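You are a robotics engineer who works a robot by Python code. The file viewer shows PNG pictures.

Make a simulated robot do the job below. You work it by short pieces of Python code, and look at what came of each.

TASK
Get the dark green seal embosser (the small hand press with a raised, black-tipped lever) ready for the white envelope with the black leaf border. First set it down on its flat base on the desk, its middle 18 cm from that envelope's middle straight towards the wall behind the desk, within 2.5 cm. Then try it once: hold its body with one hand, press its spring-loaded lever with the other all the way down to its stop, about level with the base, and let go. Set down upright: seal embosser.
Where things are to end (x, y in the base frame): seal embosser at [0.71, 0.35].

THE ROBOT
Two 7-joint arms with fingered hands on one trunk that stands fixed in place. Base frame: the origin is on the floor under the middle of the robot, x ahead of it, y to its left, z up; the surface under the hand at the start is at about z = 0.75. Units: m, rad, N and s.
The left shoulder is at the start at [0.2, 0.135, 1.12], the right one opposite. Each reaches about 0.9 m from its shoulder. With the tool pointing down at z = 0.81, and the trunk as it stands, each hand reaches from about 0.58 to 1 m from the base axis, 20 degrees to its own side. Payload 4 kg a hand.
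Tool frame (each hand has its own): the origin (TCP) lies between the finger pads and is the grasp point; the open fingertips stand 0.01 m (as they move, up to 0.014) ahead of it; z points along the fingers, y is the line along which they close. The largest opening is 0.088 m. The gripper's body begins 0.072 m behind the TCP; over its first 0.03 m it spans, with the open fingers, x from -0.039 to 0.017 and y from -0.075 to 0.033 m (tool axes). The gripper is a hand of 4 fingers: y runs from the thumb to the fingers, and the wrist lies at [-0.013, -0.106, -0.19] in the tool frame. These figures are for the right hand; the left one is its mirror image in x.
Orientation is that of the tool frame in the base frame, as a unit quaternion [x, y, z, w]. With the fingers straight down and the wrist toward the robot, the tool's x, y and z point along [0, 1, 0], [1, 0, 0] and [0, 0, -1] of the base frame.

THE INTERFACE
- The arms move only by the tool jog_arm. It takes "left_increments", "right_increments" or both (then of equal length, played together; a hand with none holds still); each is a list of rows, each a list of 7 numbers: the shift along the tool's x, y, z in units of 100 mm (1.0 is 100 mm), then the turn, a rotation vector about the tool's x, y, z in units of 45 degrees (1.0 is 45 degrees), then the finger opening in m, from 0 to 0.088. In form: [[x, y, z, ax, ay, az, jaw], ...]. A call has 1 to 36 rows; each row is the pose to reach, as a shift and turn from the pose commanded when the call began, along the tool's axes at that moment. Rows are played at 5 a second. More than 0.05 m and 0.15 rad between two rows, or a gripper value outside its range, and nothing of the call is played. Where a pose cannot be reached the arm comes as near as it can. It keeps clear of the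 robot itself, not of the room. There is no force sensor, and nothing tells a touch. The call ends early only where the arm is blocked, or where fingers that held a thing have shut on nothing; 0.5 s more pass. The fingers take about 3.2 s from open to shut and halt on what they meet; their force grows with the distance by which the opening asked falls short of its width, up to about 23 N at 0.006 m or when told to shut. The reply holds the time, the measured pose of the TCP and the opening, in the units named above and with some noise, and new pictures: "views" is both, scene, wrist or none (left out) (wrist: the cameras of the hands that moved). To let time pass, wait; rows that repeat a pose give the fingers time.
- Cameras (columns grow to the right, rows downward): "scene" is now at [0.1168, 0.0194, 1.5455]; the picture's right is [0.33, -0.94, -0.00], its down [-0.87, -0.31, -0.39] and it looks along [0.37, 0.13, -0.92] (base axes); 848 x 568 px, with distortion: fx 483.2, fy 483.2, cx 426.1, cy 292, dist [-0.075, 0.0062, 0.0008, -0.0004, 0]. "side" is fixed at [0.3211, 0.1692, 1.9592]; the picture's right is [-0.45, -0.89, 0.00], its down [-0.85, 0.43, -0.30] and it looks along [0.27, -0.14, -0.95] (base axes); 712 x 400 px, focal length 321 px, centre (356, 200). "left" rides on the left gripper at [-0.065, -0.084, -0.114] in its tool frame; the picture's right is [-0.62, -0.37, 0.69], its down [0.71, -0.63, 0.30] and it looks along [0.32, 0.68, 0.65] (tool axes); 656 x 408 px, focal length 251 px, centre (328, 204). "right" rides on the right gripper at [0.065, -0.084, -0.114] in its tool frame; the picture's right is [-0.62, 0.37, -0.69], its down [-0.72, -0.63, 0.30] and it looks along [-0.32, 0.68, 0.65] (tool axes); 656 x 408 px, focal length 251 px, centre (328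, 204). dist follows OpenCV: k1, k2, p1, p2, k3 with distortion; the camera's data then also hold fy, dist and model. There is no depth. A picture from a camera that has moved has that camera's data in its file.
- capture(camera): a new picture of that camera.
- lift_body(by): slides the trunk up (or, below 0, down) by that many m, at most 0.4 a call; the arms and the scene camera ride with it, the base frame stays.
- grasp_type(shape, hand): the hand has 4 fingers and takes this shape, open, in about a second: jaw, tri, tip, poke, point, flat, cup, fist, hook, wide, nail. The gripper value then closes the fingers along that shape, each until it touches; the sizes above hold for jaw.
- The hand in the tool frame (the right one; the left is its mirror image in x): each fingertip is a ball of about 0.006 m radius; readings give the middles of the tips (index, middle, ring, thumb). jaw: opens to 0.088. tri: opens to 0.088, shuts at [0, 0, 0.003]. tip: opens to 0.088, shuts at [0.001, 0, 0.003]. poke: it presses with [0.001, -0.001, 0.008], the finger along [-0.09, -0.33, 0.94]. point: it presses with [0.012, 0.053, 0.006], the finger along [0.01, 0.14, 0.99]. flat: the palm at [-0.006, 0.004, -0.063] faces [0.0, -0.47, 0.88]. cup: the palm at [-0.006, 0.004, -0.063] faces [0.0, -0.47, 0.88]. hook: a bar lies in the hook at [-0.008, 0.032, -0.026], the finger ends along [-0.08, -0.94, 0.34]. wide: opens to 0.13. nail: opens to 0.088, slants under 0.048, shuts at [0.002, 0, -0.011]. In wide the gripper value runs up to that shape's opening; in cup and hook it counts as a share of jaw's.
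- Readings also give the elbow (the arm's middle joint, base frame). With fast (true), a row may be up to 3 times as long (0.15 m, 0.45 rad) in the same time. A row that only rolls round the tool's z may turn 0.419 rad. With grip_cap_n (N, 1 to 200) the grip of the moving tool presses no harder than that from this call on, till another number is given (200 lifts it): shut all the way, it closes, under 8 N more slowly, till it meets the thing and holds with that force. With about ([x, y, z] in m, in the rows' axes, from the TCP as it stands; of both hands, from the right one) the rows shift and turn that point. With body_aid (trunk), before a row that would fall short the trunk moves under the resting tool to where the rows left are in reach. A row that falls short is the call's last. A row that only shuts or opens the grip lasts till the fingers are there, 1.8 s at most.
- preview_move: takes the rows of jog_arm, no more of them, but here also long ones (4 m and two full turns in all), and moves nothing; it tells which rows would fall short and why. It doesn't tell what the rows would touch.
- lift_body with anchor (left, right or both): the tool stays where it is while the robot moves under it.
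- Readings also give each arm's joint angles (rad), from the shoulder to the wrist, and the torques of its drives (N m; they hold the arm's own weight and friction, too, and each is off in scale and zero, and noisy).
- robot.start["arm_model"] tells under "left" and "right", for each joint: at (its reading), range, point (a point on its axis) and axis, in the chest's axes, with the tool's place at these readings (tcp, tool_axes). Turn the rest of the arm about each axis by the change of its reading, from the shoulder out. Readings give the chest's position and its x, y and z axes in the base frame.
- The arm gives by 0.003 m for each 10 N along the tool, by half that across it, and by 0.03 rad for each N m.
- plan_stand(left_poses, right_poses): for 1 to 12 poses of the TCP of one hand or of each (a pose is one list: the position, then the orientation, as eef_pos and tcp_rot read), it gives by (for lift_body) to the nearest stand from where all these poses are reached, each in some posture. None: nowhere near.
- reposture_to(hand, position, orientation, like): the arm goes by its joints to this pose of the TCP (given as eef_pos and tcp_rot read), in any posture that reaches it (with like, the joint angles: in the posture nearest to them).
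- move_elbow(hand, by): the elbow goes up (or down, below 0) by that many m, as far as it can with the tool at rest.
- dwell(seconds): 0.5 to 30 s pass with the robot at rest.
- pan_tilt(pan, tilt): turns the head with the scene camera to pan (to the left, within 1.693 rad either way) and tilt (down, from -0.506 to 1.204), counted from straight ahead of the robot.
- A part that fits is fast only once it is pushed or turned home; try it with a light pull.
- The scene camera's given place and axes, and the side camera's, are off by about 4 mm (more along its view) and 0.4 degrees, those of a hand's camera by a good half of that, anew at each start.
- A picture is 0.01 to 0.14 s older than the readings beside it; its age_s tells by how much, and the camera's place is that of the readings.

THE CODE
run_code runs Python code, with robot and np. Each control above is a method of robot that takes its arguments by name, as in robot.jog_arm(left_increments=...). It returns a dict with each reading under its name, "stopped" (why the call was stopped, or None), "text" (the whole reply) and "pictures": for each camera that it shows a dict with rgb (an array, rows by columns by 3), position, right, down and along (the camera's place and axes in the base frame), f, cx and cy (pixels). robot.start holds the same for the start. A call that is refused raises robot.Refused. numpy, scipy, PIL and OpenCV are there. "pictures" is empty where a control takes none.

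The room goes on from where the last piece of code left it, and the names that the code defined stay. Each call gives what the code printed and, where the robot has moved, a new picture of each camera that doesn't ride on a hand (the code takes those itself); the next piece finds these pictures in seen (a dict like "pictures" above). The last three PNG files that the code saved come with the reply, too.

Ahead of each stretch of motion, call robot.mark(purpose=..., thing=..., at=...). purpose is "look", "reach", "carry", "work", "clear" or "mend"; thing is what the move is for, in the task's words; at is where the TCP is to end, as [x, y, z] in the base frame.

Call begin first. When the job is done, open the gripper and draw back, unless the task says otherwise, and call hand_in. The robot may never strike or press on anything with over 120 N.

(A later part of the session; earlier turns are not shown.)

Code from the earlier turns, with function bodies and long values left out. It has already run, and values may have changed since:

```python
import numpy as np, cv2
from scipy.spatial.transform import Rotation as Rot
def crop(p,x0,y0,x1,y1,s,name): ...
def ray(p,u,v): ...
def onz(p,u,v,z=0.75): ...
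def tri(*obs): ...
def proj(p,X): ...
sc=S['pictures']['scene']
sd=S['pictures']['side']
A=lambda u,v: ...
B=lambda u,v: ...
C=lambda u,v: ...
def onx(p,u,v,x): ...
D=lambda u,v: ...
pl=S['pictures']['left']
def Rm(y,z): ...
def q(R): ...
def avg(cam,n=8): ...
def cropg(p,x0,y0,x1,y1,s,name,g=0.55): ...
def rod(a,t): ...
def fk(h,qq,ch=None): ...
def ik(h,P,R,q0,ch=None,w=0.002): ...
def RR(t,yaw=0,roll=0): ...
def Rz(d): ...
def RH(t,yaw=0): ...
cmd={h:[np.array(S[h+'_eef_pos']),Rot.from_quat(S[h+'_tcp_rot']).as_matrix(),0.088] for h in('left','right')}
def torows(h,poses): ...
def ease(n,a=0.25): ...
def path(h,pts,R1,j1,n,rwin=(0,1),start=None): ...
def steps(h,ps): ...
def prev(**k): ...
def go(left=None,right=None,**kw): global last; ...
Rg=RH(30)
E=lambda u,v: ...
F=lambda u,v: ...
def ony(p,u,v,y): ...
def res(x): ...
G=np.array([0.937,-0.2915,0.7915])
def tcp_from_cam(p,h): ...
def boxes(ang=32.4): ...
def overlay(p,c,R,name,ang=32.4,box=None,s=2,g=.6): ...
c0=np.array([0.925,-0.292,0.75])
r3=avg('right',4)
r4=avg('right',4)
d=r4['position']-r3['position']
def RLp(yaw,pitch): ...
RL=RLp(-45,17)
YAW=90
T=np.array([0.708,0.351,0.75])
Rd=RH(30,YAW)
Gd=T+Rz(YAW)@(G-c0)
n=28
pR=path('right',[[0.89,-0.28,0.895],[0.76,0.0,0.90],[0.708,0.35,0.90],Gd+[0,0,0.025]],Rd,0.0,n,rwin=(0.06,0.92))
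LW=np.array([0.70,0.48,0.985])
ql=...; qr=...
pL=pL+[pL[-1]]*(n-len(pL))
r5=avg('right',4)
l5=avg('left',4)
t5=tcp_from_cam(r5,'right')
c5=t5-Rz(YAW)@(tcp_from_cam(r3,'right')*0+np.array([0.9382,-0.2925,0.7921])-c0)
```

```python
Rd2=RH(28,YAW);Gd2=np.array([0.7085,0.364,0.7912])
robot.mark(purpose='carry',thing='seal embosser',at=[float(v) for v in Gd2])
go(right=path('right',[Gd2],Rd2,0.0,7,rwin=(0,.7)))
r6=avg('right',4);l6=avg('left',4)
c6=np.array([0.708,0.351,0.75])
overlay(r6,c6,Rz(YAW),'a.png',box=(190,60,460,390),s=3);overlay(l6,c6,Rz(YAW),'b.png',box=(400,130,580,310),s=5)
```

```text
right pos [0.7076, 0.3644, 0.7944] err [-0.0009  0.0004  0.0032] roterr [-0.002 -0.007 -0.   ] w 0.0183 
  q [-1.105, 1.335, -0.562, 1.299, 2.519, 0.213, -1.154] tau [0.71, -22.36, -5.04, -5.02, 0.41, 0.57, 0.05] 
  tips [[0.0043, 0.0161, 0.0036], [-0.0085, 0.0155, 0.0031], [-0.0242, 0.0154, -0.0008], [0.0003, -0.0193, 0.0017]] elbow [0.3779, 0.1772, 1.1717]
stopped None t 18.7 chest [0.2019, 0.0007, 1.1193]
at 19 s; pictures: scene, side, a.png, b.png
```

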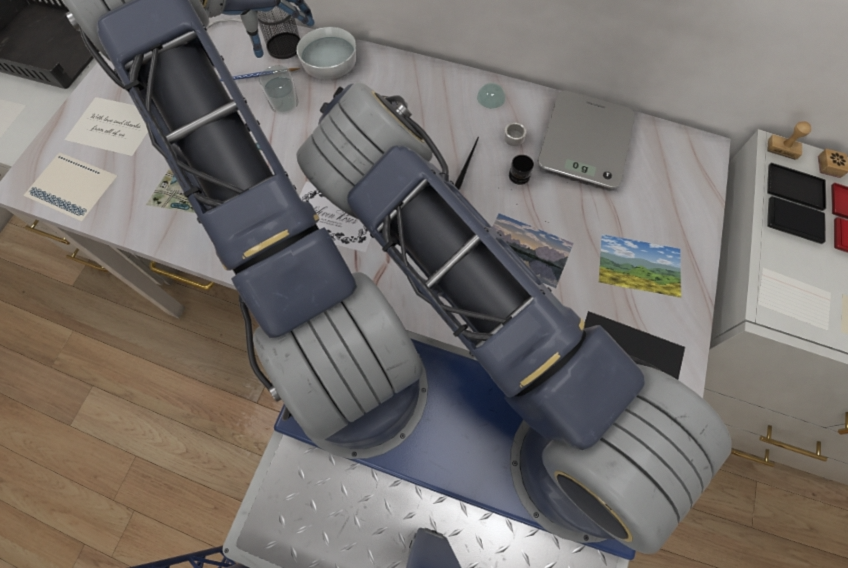

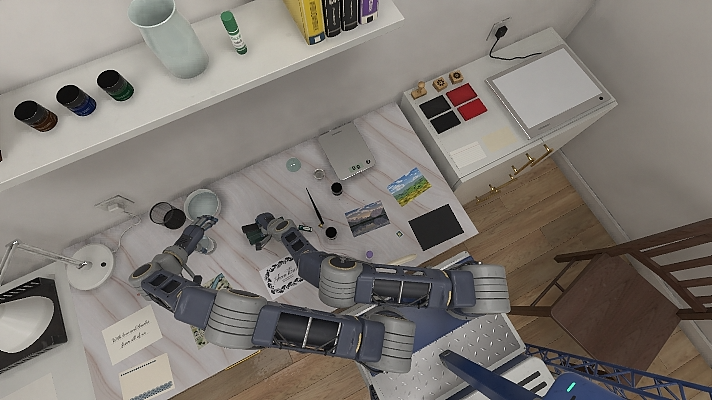

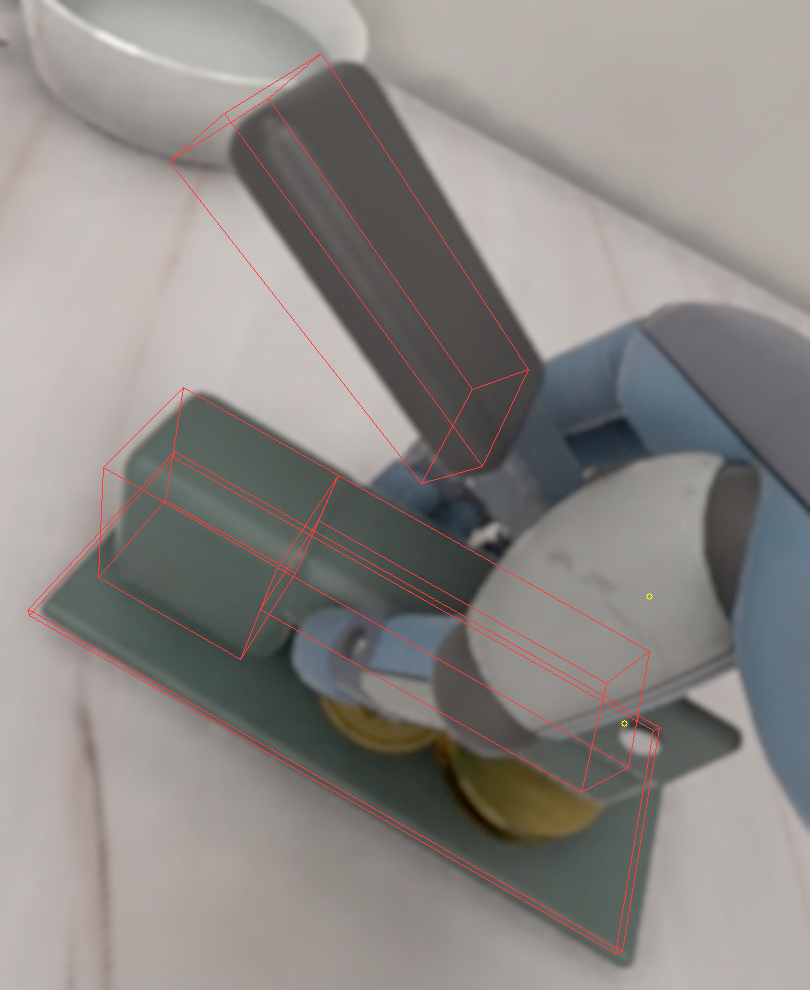

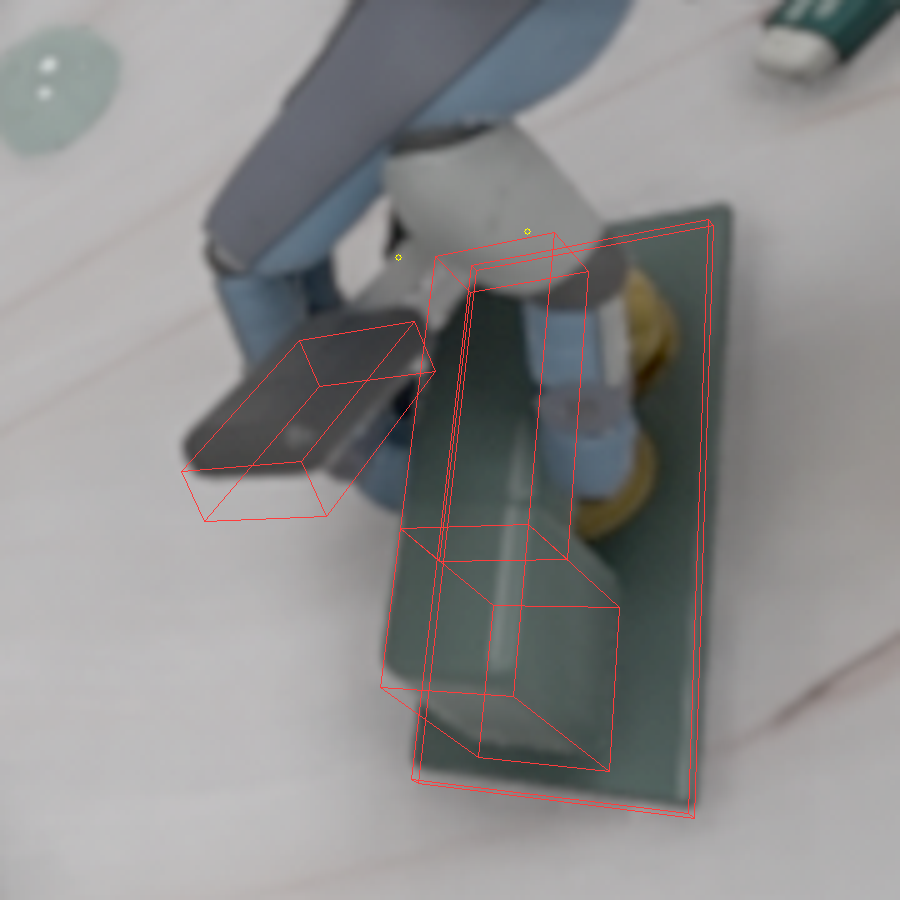

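```python
H=np.array([0.708,0.351,0.790])
robot.mark(purpose='clear',thing='seal embosser',at=[float(v) for v in Gd2])
go(right=[(Gd2-[0,0,.001],Rd2,0.0),(Gd2-[0,0,.001],Rd2,0.044)])
robot.mark(purpose='reach',thing="seal embosser's body",at=[float(v) for v in H])
go(right=path('right',[H],Rd,0.044,3))
robot.mark(purpose='reach',thing="seal embosser's lever",at=[0.707,0.382,0.88])
x=robot.grasp_type(shape='poke',hand='left');print(x['text'])
r7=avg('right',6);l7=avg('left',6)
c6=np.array([0.7075,0.348,0.75])
overlay(r7,c6,Rz(YAW),'a.png',box=(190,60,460,390),s=4,ang=35);overlay(l7,c6,Rz(YAW),'b.png',box=(400,130,580,310),s=5,ang=35);cropg(l7,0,0,656,408,2,'c.png',.7)
```

```text
right pos [0.7095, 0.3631, 0.7905] err [ 0.001  -0.0009  0.0003] roterr [-0.005 -0.004  0.   ] w 0.044 
  q [-1.103, 1.344, -0.562, 1.292, 2.517, 0.211, -1.152] tau [0.36, -20.9, -3.7, -3.49, 0.1, 0.33, -0.07] 
  tips [[0.0056, 0.0278, 0.0028], [-0.0099, 0.0283, 0.003], [-0.0239, 0.028, 0.0003], [-0.0003, -0.0292, 0.0023]] elbow [0.3802, 0.179, 1.1695]
stopped None t 20.0 chest [0.2018, 0.0007, 1.1192]
right pos [0.7082, 0.3514, 0.7907] err [0.0002 0.0004 0.0007] roterr [-0.  0. -0.] w 0.0443 
  q [-1.107, 1.34, -0.586, 1.354, 2.609, 0.3, -1.211] tau [0.33, -20.46, -3.57, -3.15, 0.07, 0.46, -0.03] 
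  tips [[0.0056, 0.0278, 0.0028], [-0.0099, 0.0283, 0.003], [-0.0239, 0.028, 0.0003], [-0.0003, -0.0292, 0.0023]] elbow [0.3758, 0.1746, 1.1744]
stopped None t 21.3 chest [0.2013, 0.0013, 1.1211]
time_s: 22.9
left_eef_pos: [0.6999, 0.4792, 0.9858]
left_tcp_rot: [0.913, 0.38, 0.056, 0.138]
left_grip_width: 0.0001
left_shape: poke
left_fingertips: [[-0.0015, 0.0033, 0.0042], [0.0078, -0.0017, -0.0348], [0.0216, -0.0053, -0.0424], [-0.0119, 0.0017, -0.0339]]
left_joint angles: [0.916, 1.002, 0.099, 1.162, 0.922, 1.251, -2.073]
left_joint torques: [0.07, -19.88, 1.06, -5.5, 0.57, 0.31, -0.02]
left_elbow: [0.3991, 0.3904, 1.2825]
right_eef_pos: [0.708, 0.3515, 0.7906]
right_tcp_rot: [0.683, 0.683, 0.183, -0.183]
right_grip_width: 0.0443
right_shape: jaw
right_fingertips: [[0.0056, 0.0278, 0.0028], [-0.0099, 0.0283, 0.003], [-0.0239, 0.028, 0.0003], [-0.0003, -0.0292, 0.0023]]
right_joint angles: [-1.107, 1.34, -0.586, 1.354, 2.608, 0.3, -1.211]
right_joint torques: [0.39, -20.38, -3.97, -3.36, 0.18, 0.42, -0.06]
right_elbow: [0.3769, 0.175, 1.171]
trunk travel left (down, up): [-0.575, 0.195]
chest position: [0.2013, 0.0013, 1.1211]
chest axes: [[1.0, 0.0, -0.0015], [0.0, 1.0, -0.0009], [0.0015, 0.0009, 1.0]]
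head pan, tilt: [0.339, 1.171]
at 23 s; pictures: scene, side, a.png, b.png, c.png
```

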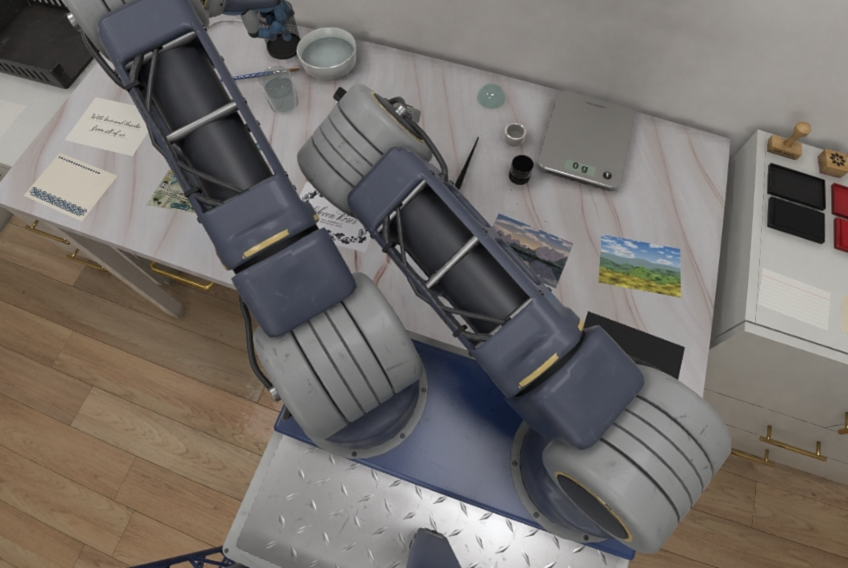

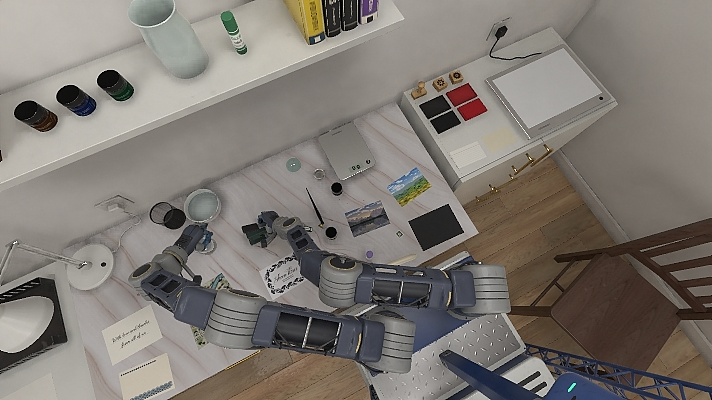

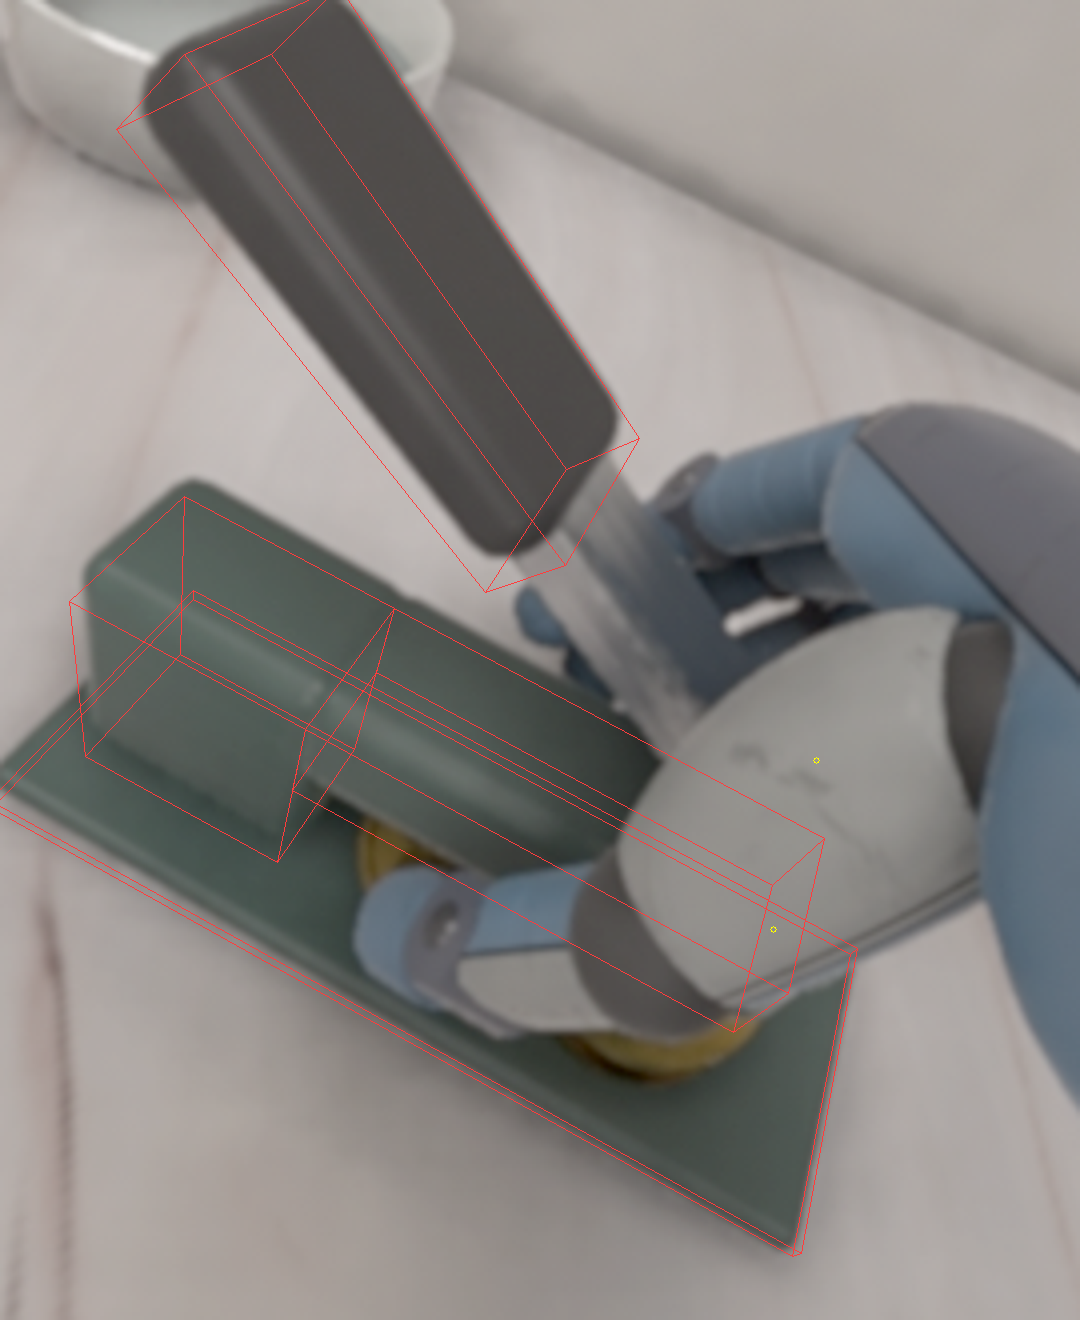

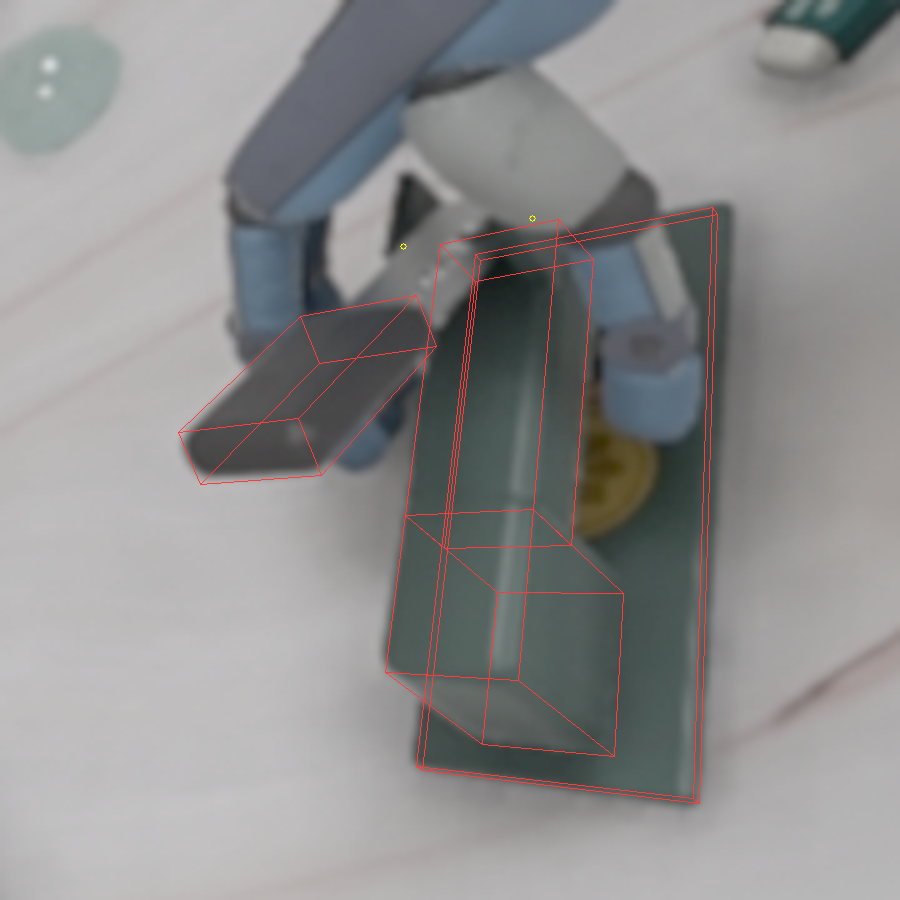

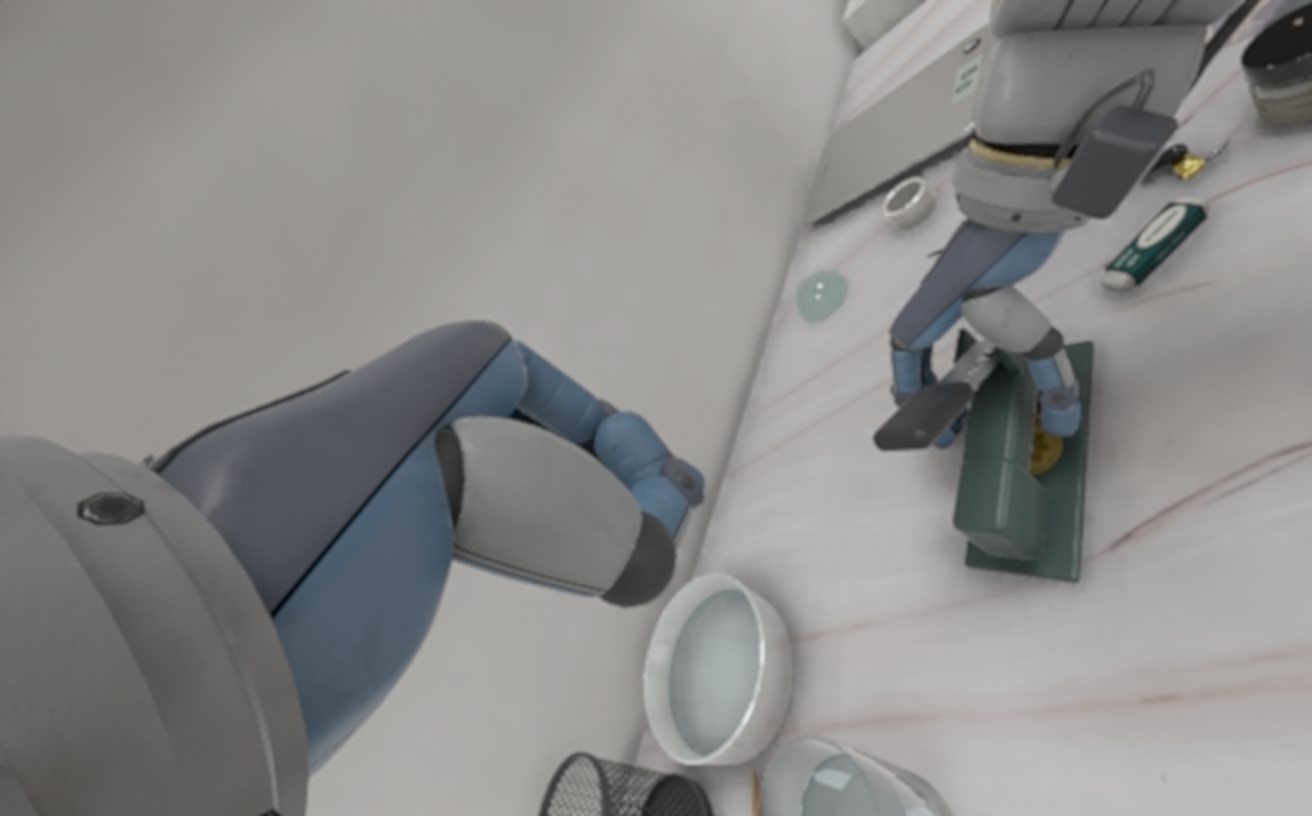

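```python
tipL=np.array([-0.0015,0.0033,0.0042]);PV=np.array([0.7075,0.310,0.812])
def Lp(a,r=0.095):
    a=np.radians(a);return PV+r*np.array([0,np.cos(a),np.sin(a)])+0.0125*np.array([0,-np.sin(a),np.cos(a)])-RL@tipL
print(Lp(41),Lp(35),Lp(0))
pL=path('left',[Lp(41)+[0,0,0.07],Lp(41)],RL,0.088,10)
pR=[(H,Rd,0.0)]*10
prev(left=pL+[(Lp(a),RL,0.088) for a in np.linspace(38,-6,10)],right=pR*2)
robot.mark(purpose='reach',thing="seal embosser's body and lever",at=[float(v) for v in Lp(41)])
go(left=pL,right=pR)
r8=avg('right',6);l8=avg('left',6)
overlay(r8,c6,Rz(YAW),'a.png',ang=35);overlay(l8,c6,Rz(YAW),'b.png',ang=35)
print(proj(r8,Lp(41)+RL@tipL)*2)
```

```text
[0.7055 0.3777 0.8868] [0.7055 0.3848 0.8798] [0.7055 0.4092 0.8276]
{'left': (np.float64(0.0202), 0.0), 'right': (np.float64(0.0), 0.0)} every row is in reach
left fingertips at the last pose, as now bent (base frame): [[0.707, 0.406, 0.815], [0.702, 0.424, 0.851], [0.708, 0.436, 0.857], [0.692, 0.408, 0.85]]
right fingertips at the last pose, as now bent (base frame): [[0.736, 0.356, 0.79], [0.736, 0.344, 0.784], [0.736, 0.33, 0.779], [0.679, 0.351, 0.789]]
left pos [0.7046, 0.3772, 0.8871] err [-0.0009 -0.0005  0.0003] roterr [-0.003  0.     0.003] w 0.0001 
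  q [0.944, 1.045, 0.325, 1.517, 0.953, 0.86, -2.299] tau [0.09, -18.93, 2.89, -3.72, 0.45, 0.46, 0.0] 
  tips [[-0.0021, 0.0, 0.0018], [0.0078, -0.0025, -0.0397], [0.0213, -0.0059, -0.046], [-0.0052, -0.0025, -0.0336]] elbow [0.4029, 0.3969, 1.2719]
right pos [0.7079, 0.3513, 0.7904] err [-0.0001  0.0003  0.0004] roterr [-0. -0.  0.] w 0.0199 
  q [-1.107, 1.339, -0.586, 1.354, 2.606, 0.302, -1.211] tau [0.67, -20.85, -4.26, -3.9, 0.31, 0.38, -0.01] 
  tips [[0.0056, 0.0151, 0.0028], [-0.008, 0.0153, 0.0034], [-0.023, 0.0144, -0.0003], [-0.0001, -0.0193, 0.002]] elbow [0.3769, 0.175, 1.171]
stopped None t 25.2 chest [0.2013, 0.0012, 1.1207]
[[645.9916 173.0433]]
at 25 s; pictures: scene, side, a.png, b.png
```

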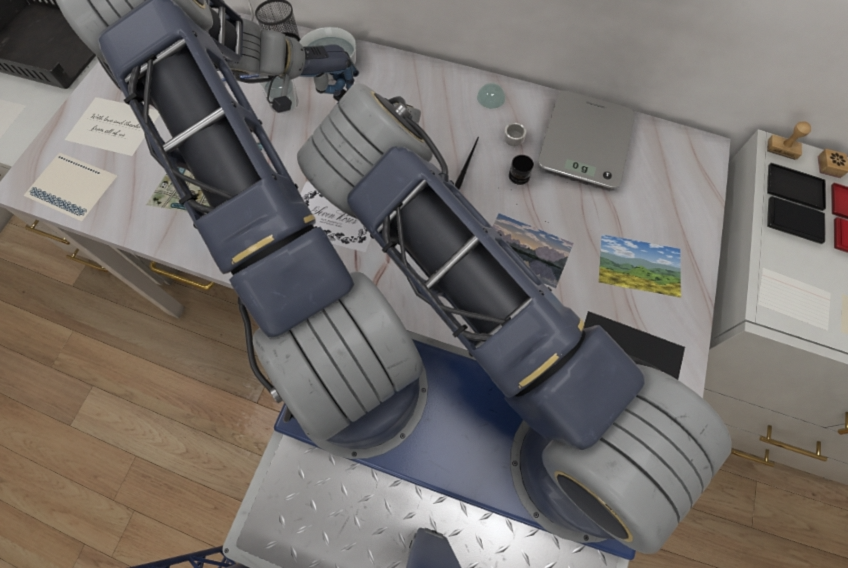

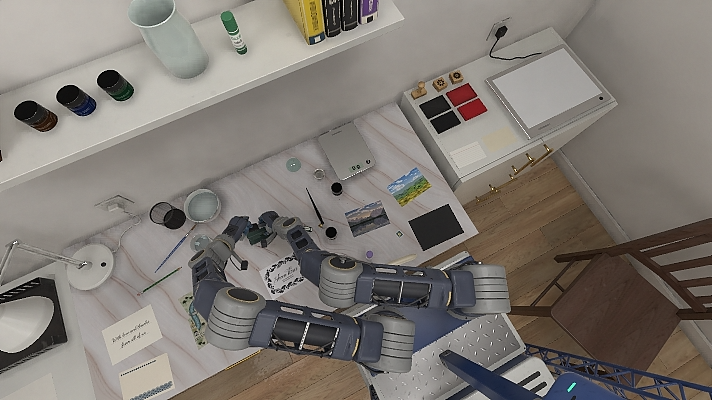

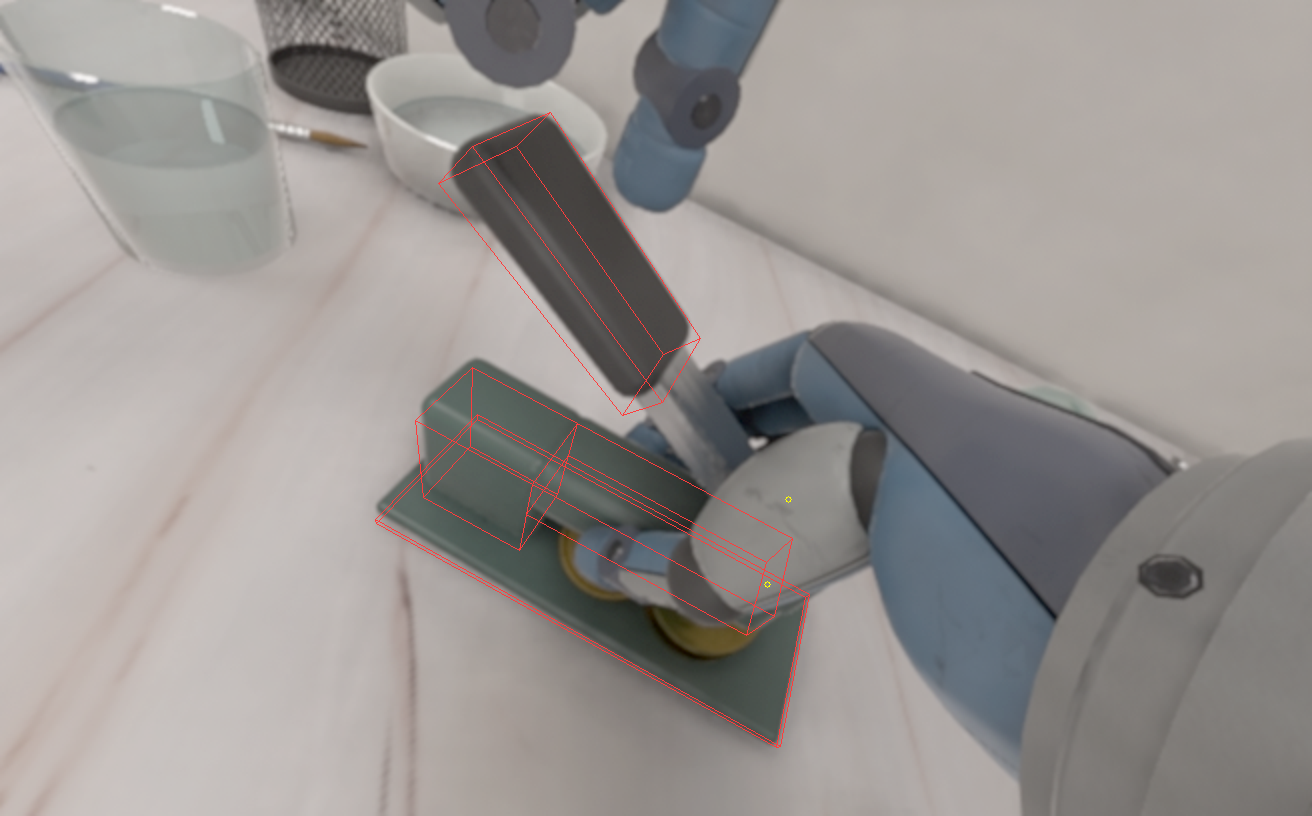

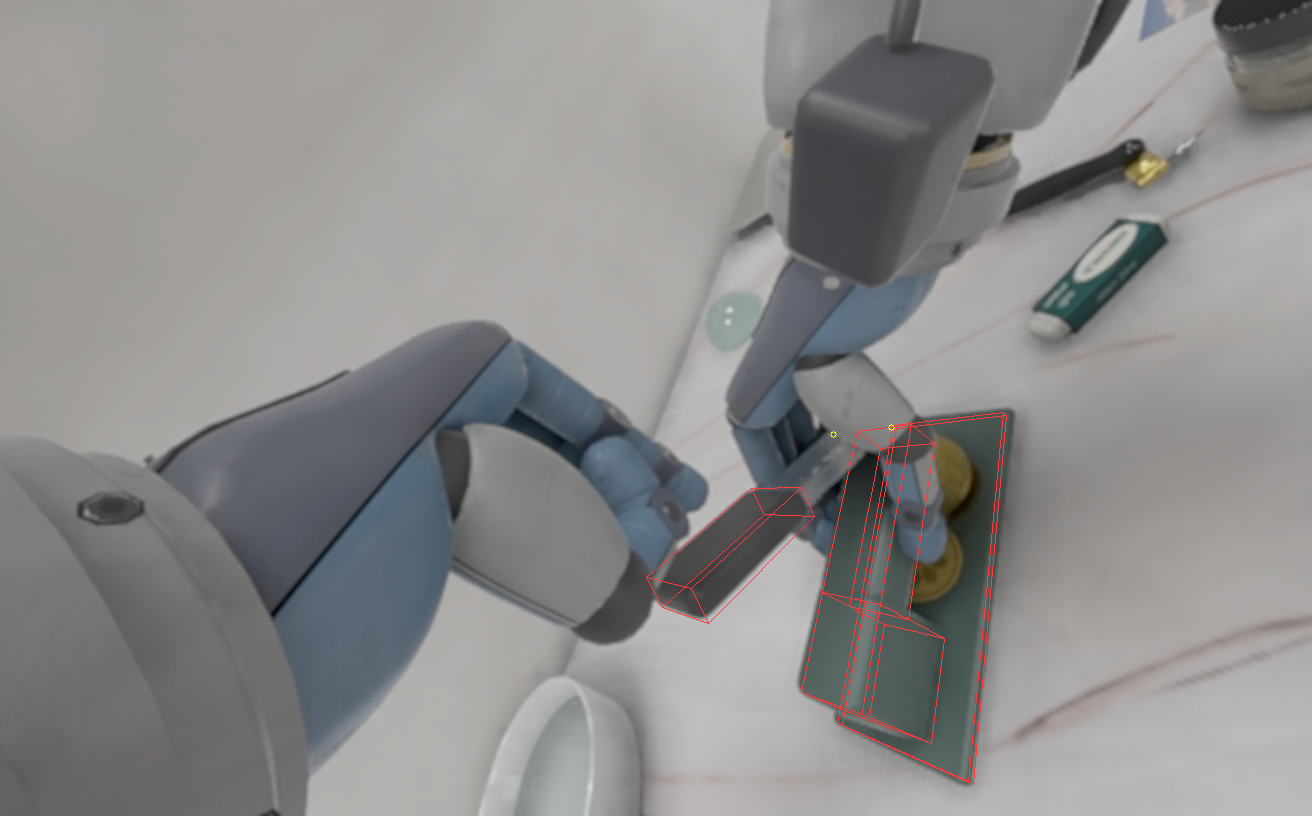

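```python
h2=lambda p,u,v:(p,u/2-.5,v/2-.5)
tipL=np.array([-0.0021,0.0,0.0018])
print('finger',tri(h2(r8,655,172),h2(l8,686,490)),np.array(last['left_eef_pos'])+RL@tipL)
print('thumb knuckle',tri(h2(r8,512,28),h2(l8,608,605)),tri(h2(r8,512,28),h2(l8,662,515)))
print('lever end',tri(h2(r8,507,145),h2(l8,680,598)),'lever start',tri(h2(r8,655,362),h2(l8,783,505)))
print('base',tri(h2(r8,778,743),h2(l8,1012,408)),tri(h2(r8,377,508),h2(l8,971,783)))
print('glass rim',tri((r5,93,65),(sd,199.5,243.5)))
print('left cam at bottom',Lp(-5)+RL@[-0.065,-0.084,-0.114],'wrist',Lp(-5)+RL@[0.013,-0.106,-0.19])
```

```text
finger (array([0.7055, 0.3716, 0.8859]), [0.0003, 0.0003]) [0.7035 0.3753 0.8854]
thumb knuckle (array([0.7225, 0.4107, 0.8893]), [0.0007, 0.0007]) (array([0.6857, 0.3866, 0.9028]), [0.001, 0.001])
lever end (array([0.7082, 0.4014, 0.8752]), [0.0012, 0.0012]) lever start (array([0.704 , 0.3598, 0.8482]), [0.0013, 0.0013])
base (array([0.6794, 0.2733, 0.7521]), [0.0023, 0.0023]) (array([0.6812, 0.4226, 0.7544]), [0.0021, 0.0021])
glass rim (array([0.7494, 0.575 , 0.8249]), [0.0029, 0.0029])
left cam at bottom [0.5823 0.442  0.9024] wrist [0.6068 0.5277 0.9686]
at 25 s; pictures: none, as the robot has not moved
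```

```python
PV=np.array([0.7065,0.310,0.812])
def jac(h,qq):
    qq=np.array(qq);p=fk(h,qq)[0];return np.array([(fk(h,qq+1e-5*np.eye(7)[i])[0]-p)/1e-5 for i in range(7)]).T
tau0=np.array(last['left_joint torques'])
def force(): return np.linalg.lstsq(jac('left',last['left_joint angles']).T,np.array(last['left_joint torques'])-tau0,rcond=None)[0].round(1)
robot.mark(purpose='work',thing="seal embosser's lever",at=[float(v) for v in Lp(-2,.097)])
go(left=[(Lp(41-43*s,.097),RL,0.088) for s in ease(12)])
print('force',force())
r9=avg('right',4);l9=avg('left',4)
overlay(r9,c6,Rz(YAW),'a.png',ang=0,box=(150,80,470,390),s=3);overlay(l9,c6,Rz(YAW),'b.png',ang=0,box=(260,90,560,400),s=3)
```

```text
left pos [0.7093, 0.4075, 0.8316] err [ 0.0017 -0.0017  0.0088] roterr [-0.008 -0.003 -0.004] w 0.0001 
  q [0.946, 1.216, 0.297, 1.326, 0.906, 0.913, -2.302] tau [1.26, -11.99, -2.62, -3.07, -0.92, -2.77, -0.47] 
  tips [[-0.002, 0.002, 0.0033], [0.0078, -0.0025, -0.0397], [0.0213, -0.0059, -0.046], [-0.0052, -0.0025, -0.0336]] elbow [0.412, 0.4155, 1.2113]
stopped None t 28.0 chest [0.2016, 0.0009, 1.1196]
force [  3.4   5.3 -17.6]
at 28 s; pictures: scene, side, a.png, b.png
```

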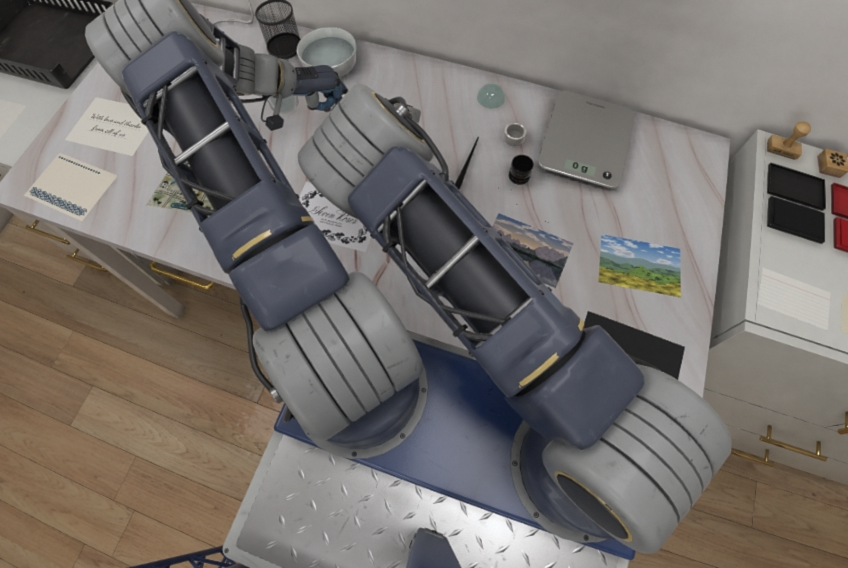

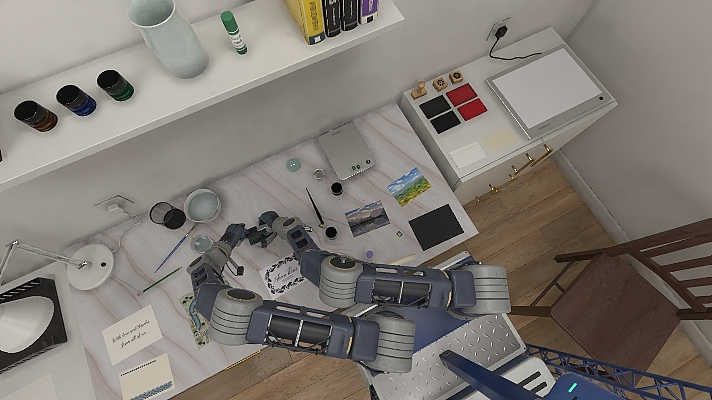

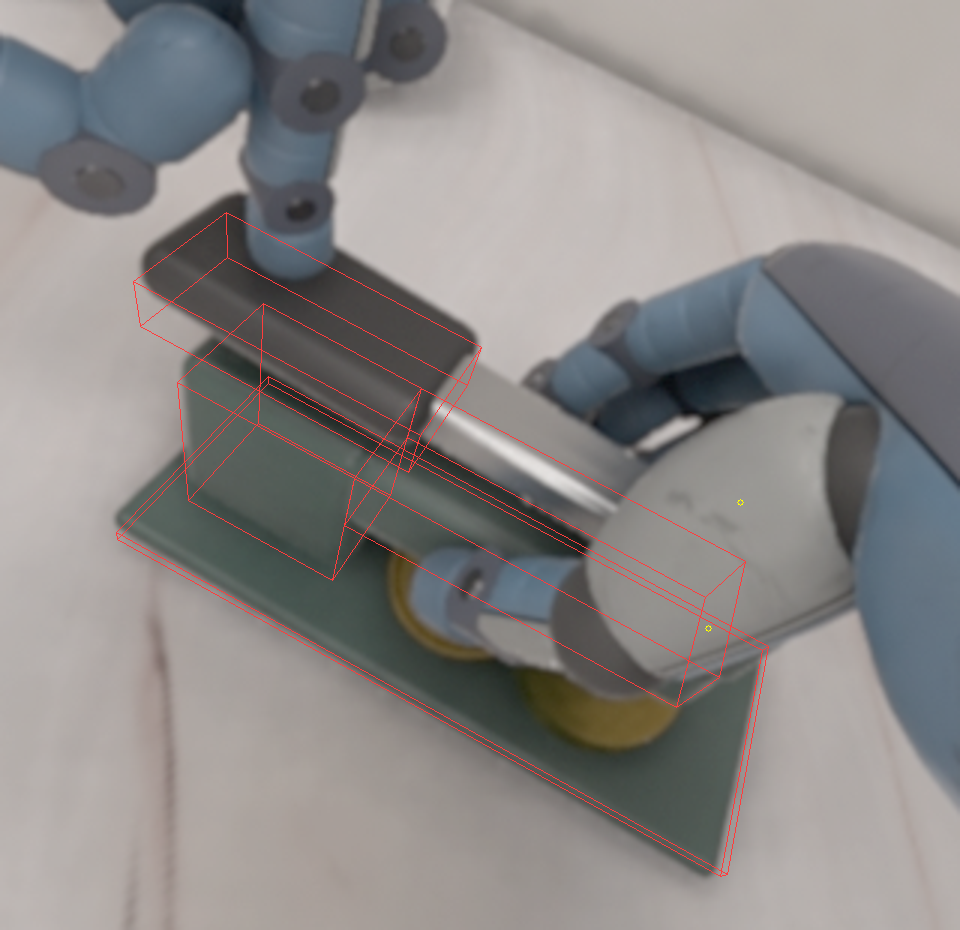

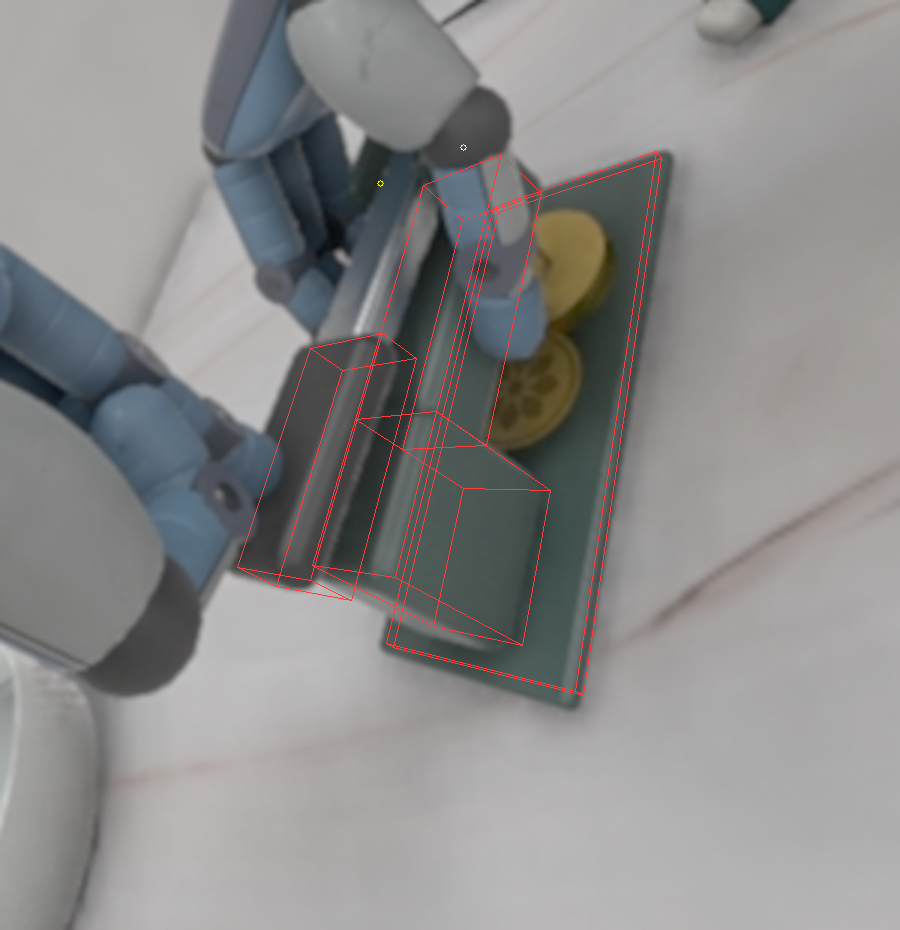

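```python
P1=cmd['left'][0]+[-0.002,0,-0.007]
robot.mark(purpose='work',thing="seal embosser's lever",at=[float(v) for v in P1])
go(left=path('left',[P1],RL,0.088,3))
print('force',force(),last['right_grip_width'])
r10=avg('right',4);l10=avg('left',4)
overlay(r10,c6,Rz(YAW),'a.png',ang=0,box=(150,80,470,390),s=3);overlay(l10,c6,Rz(YAW),'b.png',ang=0,box=(260,90,560,400),s=3)
```

```text
left pos [0.7076, 0.408, 0.8276] err [ 0.002  -0.0012  0.0118] roterr [-0.01 -0.01 -0.  ] w 0.0001 
  q [0.953, 1.225, 0.3, 1.326, 0.908, 0.909, -2.314] tau [0.65, -7.64, -3.78, -0.5, -2.0, -2.73, -0.4] 
  tips [[-0.0025, 0.0024, 0.0035], [0.0078, -0.0025, -0.0397], [0.0213, -0.0059, -0.046], [-0.0052, -0.0025, -0.0336]] elbow [0.4134, 0.4149, 1.2105]
stopped None t 29.1 chest [0.2016, 0.0009, 1.1197]
force [  0.9   2.5 -23.7] 0.0199
at 29 s; pictures: scene, side, a.png, b.png
```

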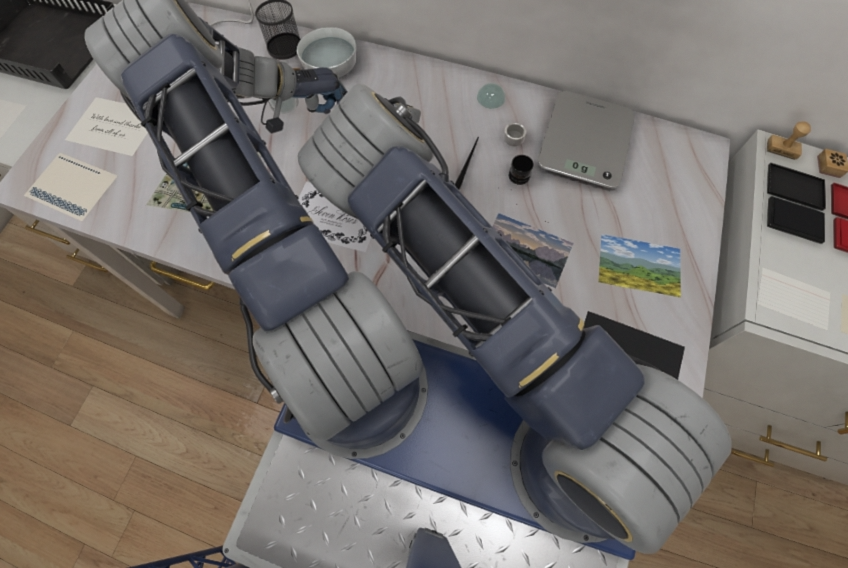

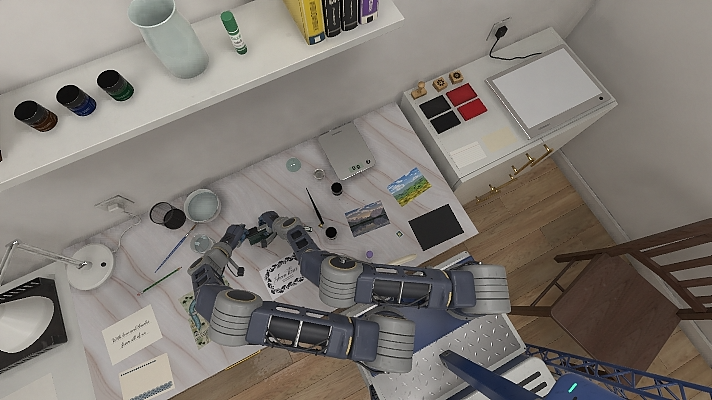

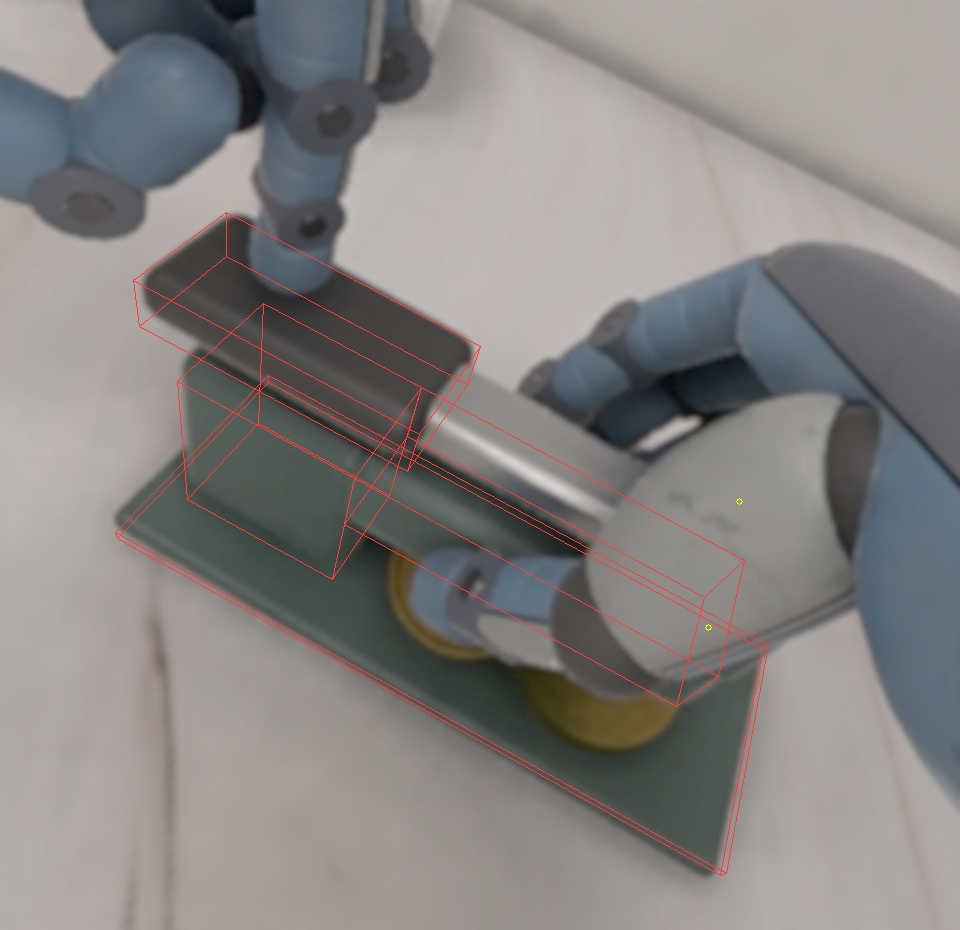

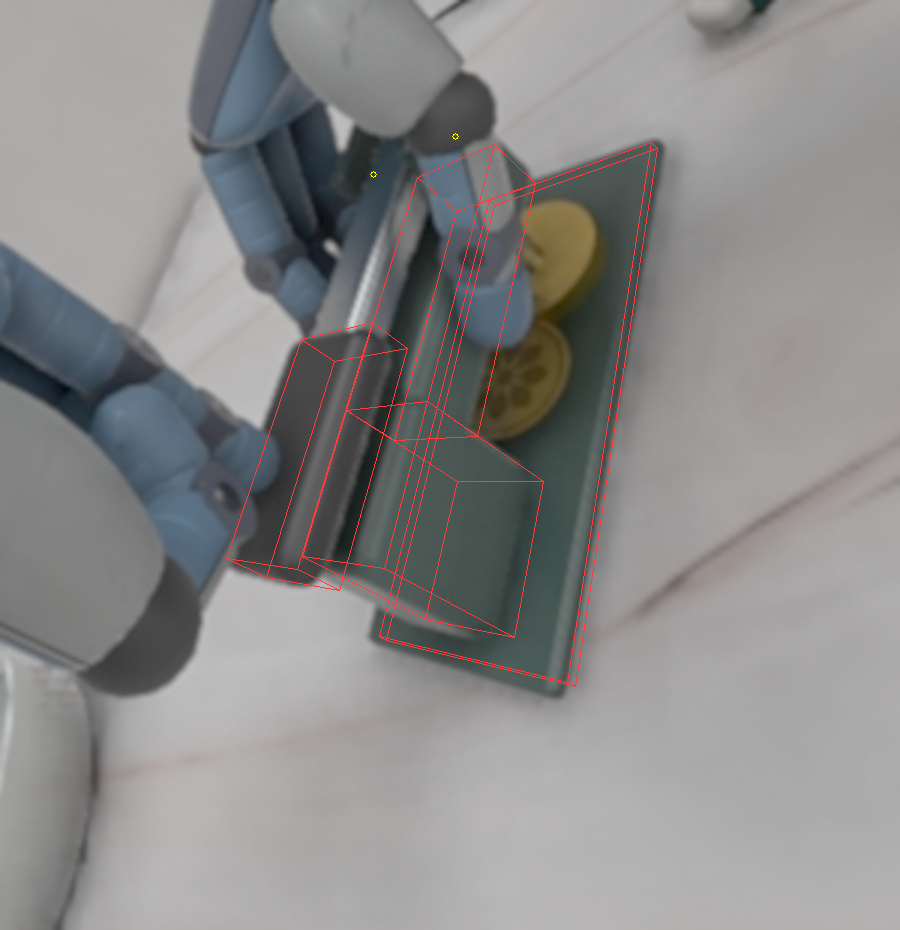

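```python
P2=cmd['left'][0]+[-0.001,0.0005,-0.004]
robot.mark(purpose='work',thing="seal embosser's lever",at=[float(v) for v in P2])
go(left=path('left',[P2],RL,0.088,2))
print('force',force(),last['right_grip_width'],last['right_fingertips'])
r11=avg('right',4)
overlay(r11,c6,Rz(YAW),'a.png',ang=0,box=(150,80,470,390),s=3)
for p in(r9,r10,r11):
    g=p['rgb'].mean(2);col=g[142:172,212];th=(col.max()+col[-1])/2;i=np.where(col>th)[0][-1]
    print(142+i+(col[i]-th)/(col[i]-col[i+1]))
```

```text
left pos [0.7065, 0.4078, 0.8265] err [ 0.0019 -0.0019  0.0147] roterr [-0.012 -0.01  -0.   ] w 0.0001 
  q [0.955, 1.229, 0.302, 1.325, 0.909, 0.909, -2.316] tau [1.78, -4.93, -5.75, 0.37, -2.68, -3.45, -0.52] 
  tips [[-0.0025, 0.0018, 0.0036], [0.0078, -0.0025, -0.0397], [0.0213, -0.0059, -0.046], [-0.0052, -0.0025, -0.0336]] elbow [0.4115, 0.4144, 1.2076]
stopped None t 29.7 chest [0.2015, 0.0008, 1.1197]
force [ -0.6   3.6 -28.9] 0.0199 [[0.0056, 0.0151, 0.0028], [-0.0093, 0.0158, 0.0024], [-0.023, 0.0144, -0.0003], [0.0014, -0.0189, 0.0015]]
152.60176991150442
160.44117647058823
160.45871559633028
at 30 s; pictures: scene, side, a.png
```

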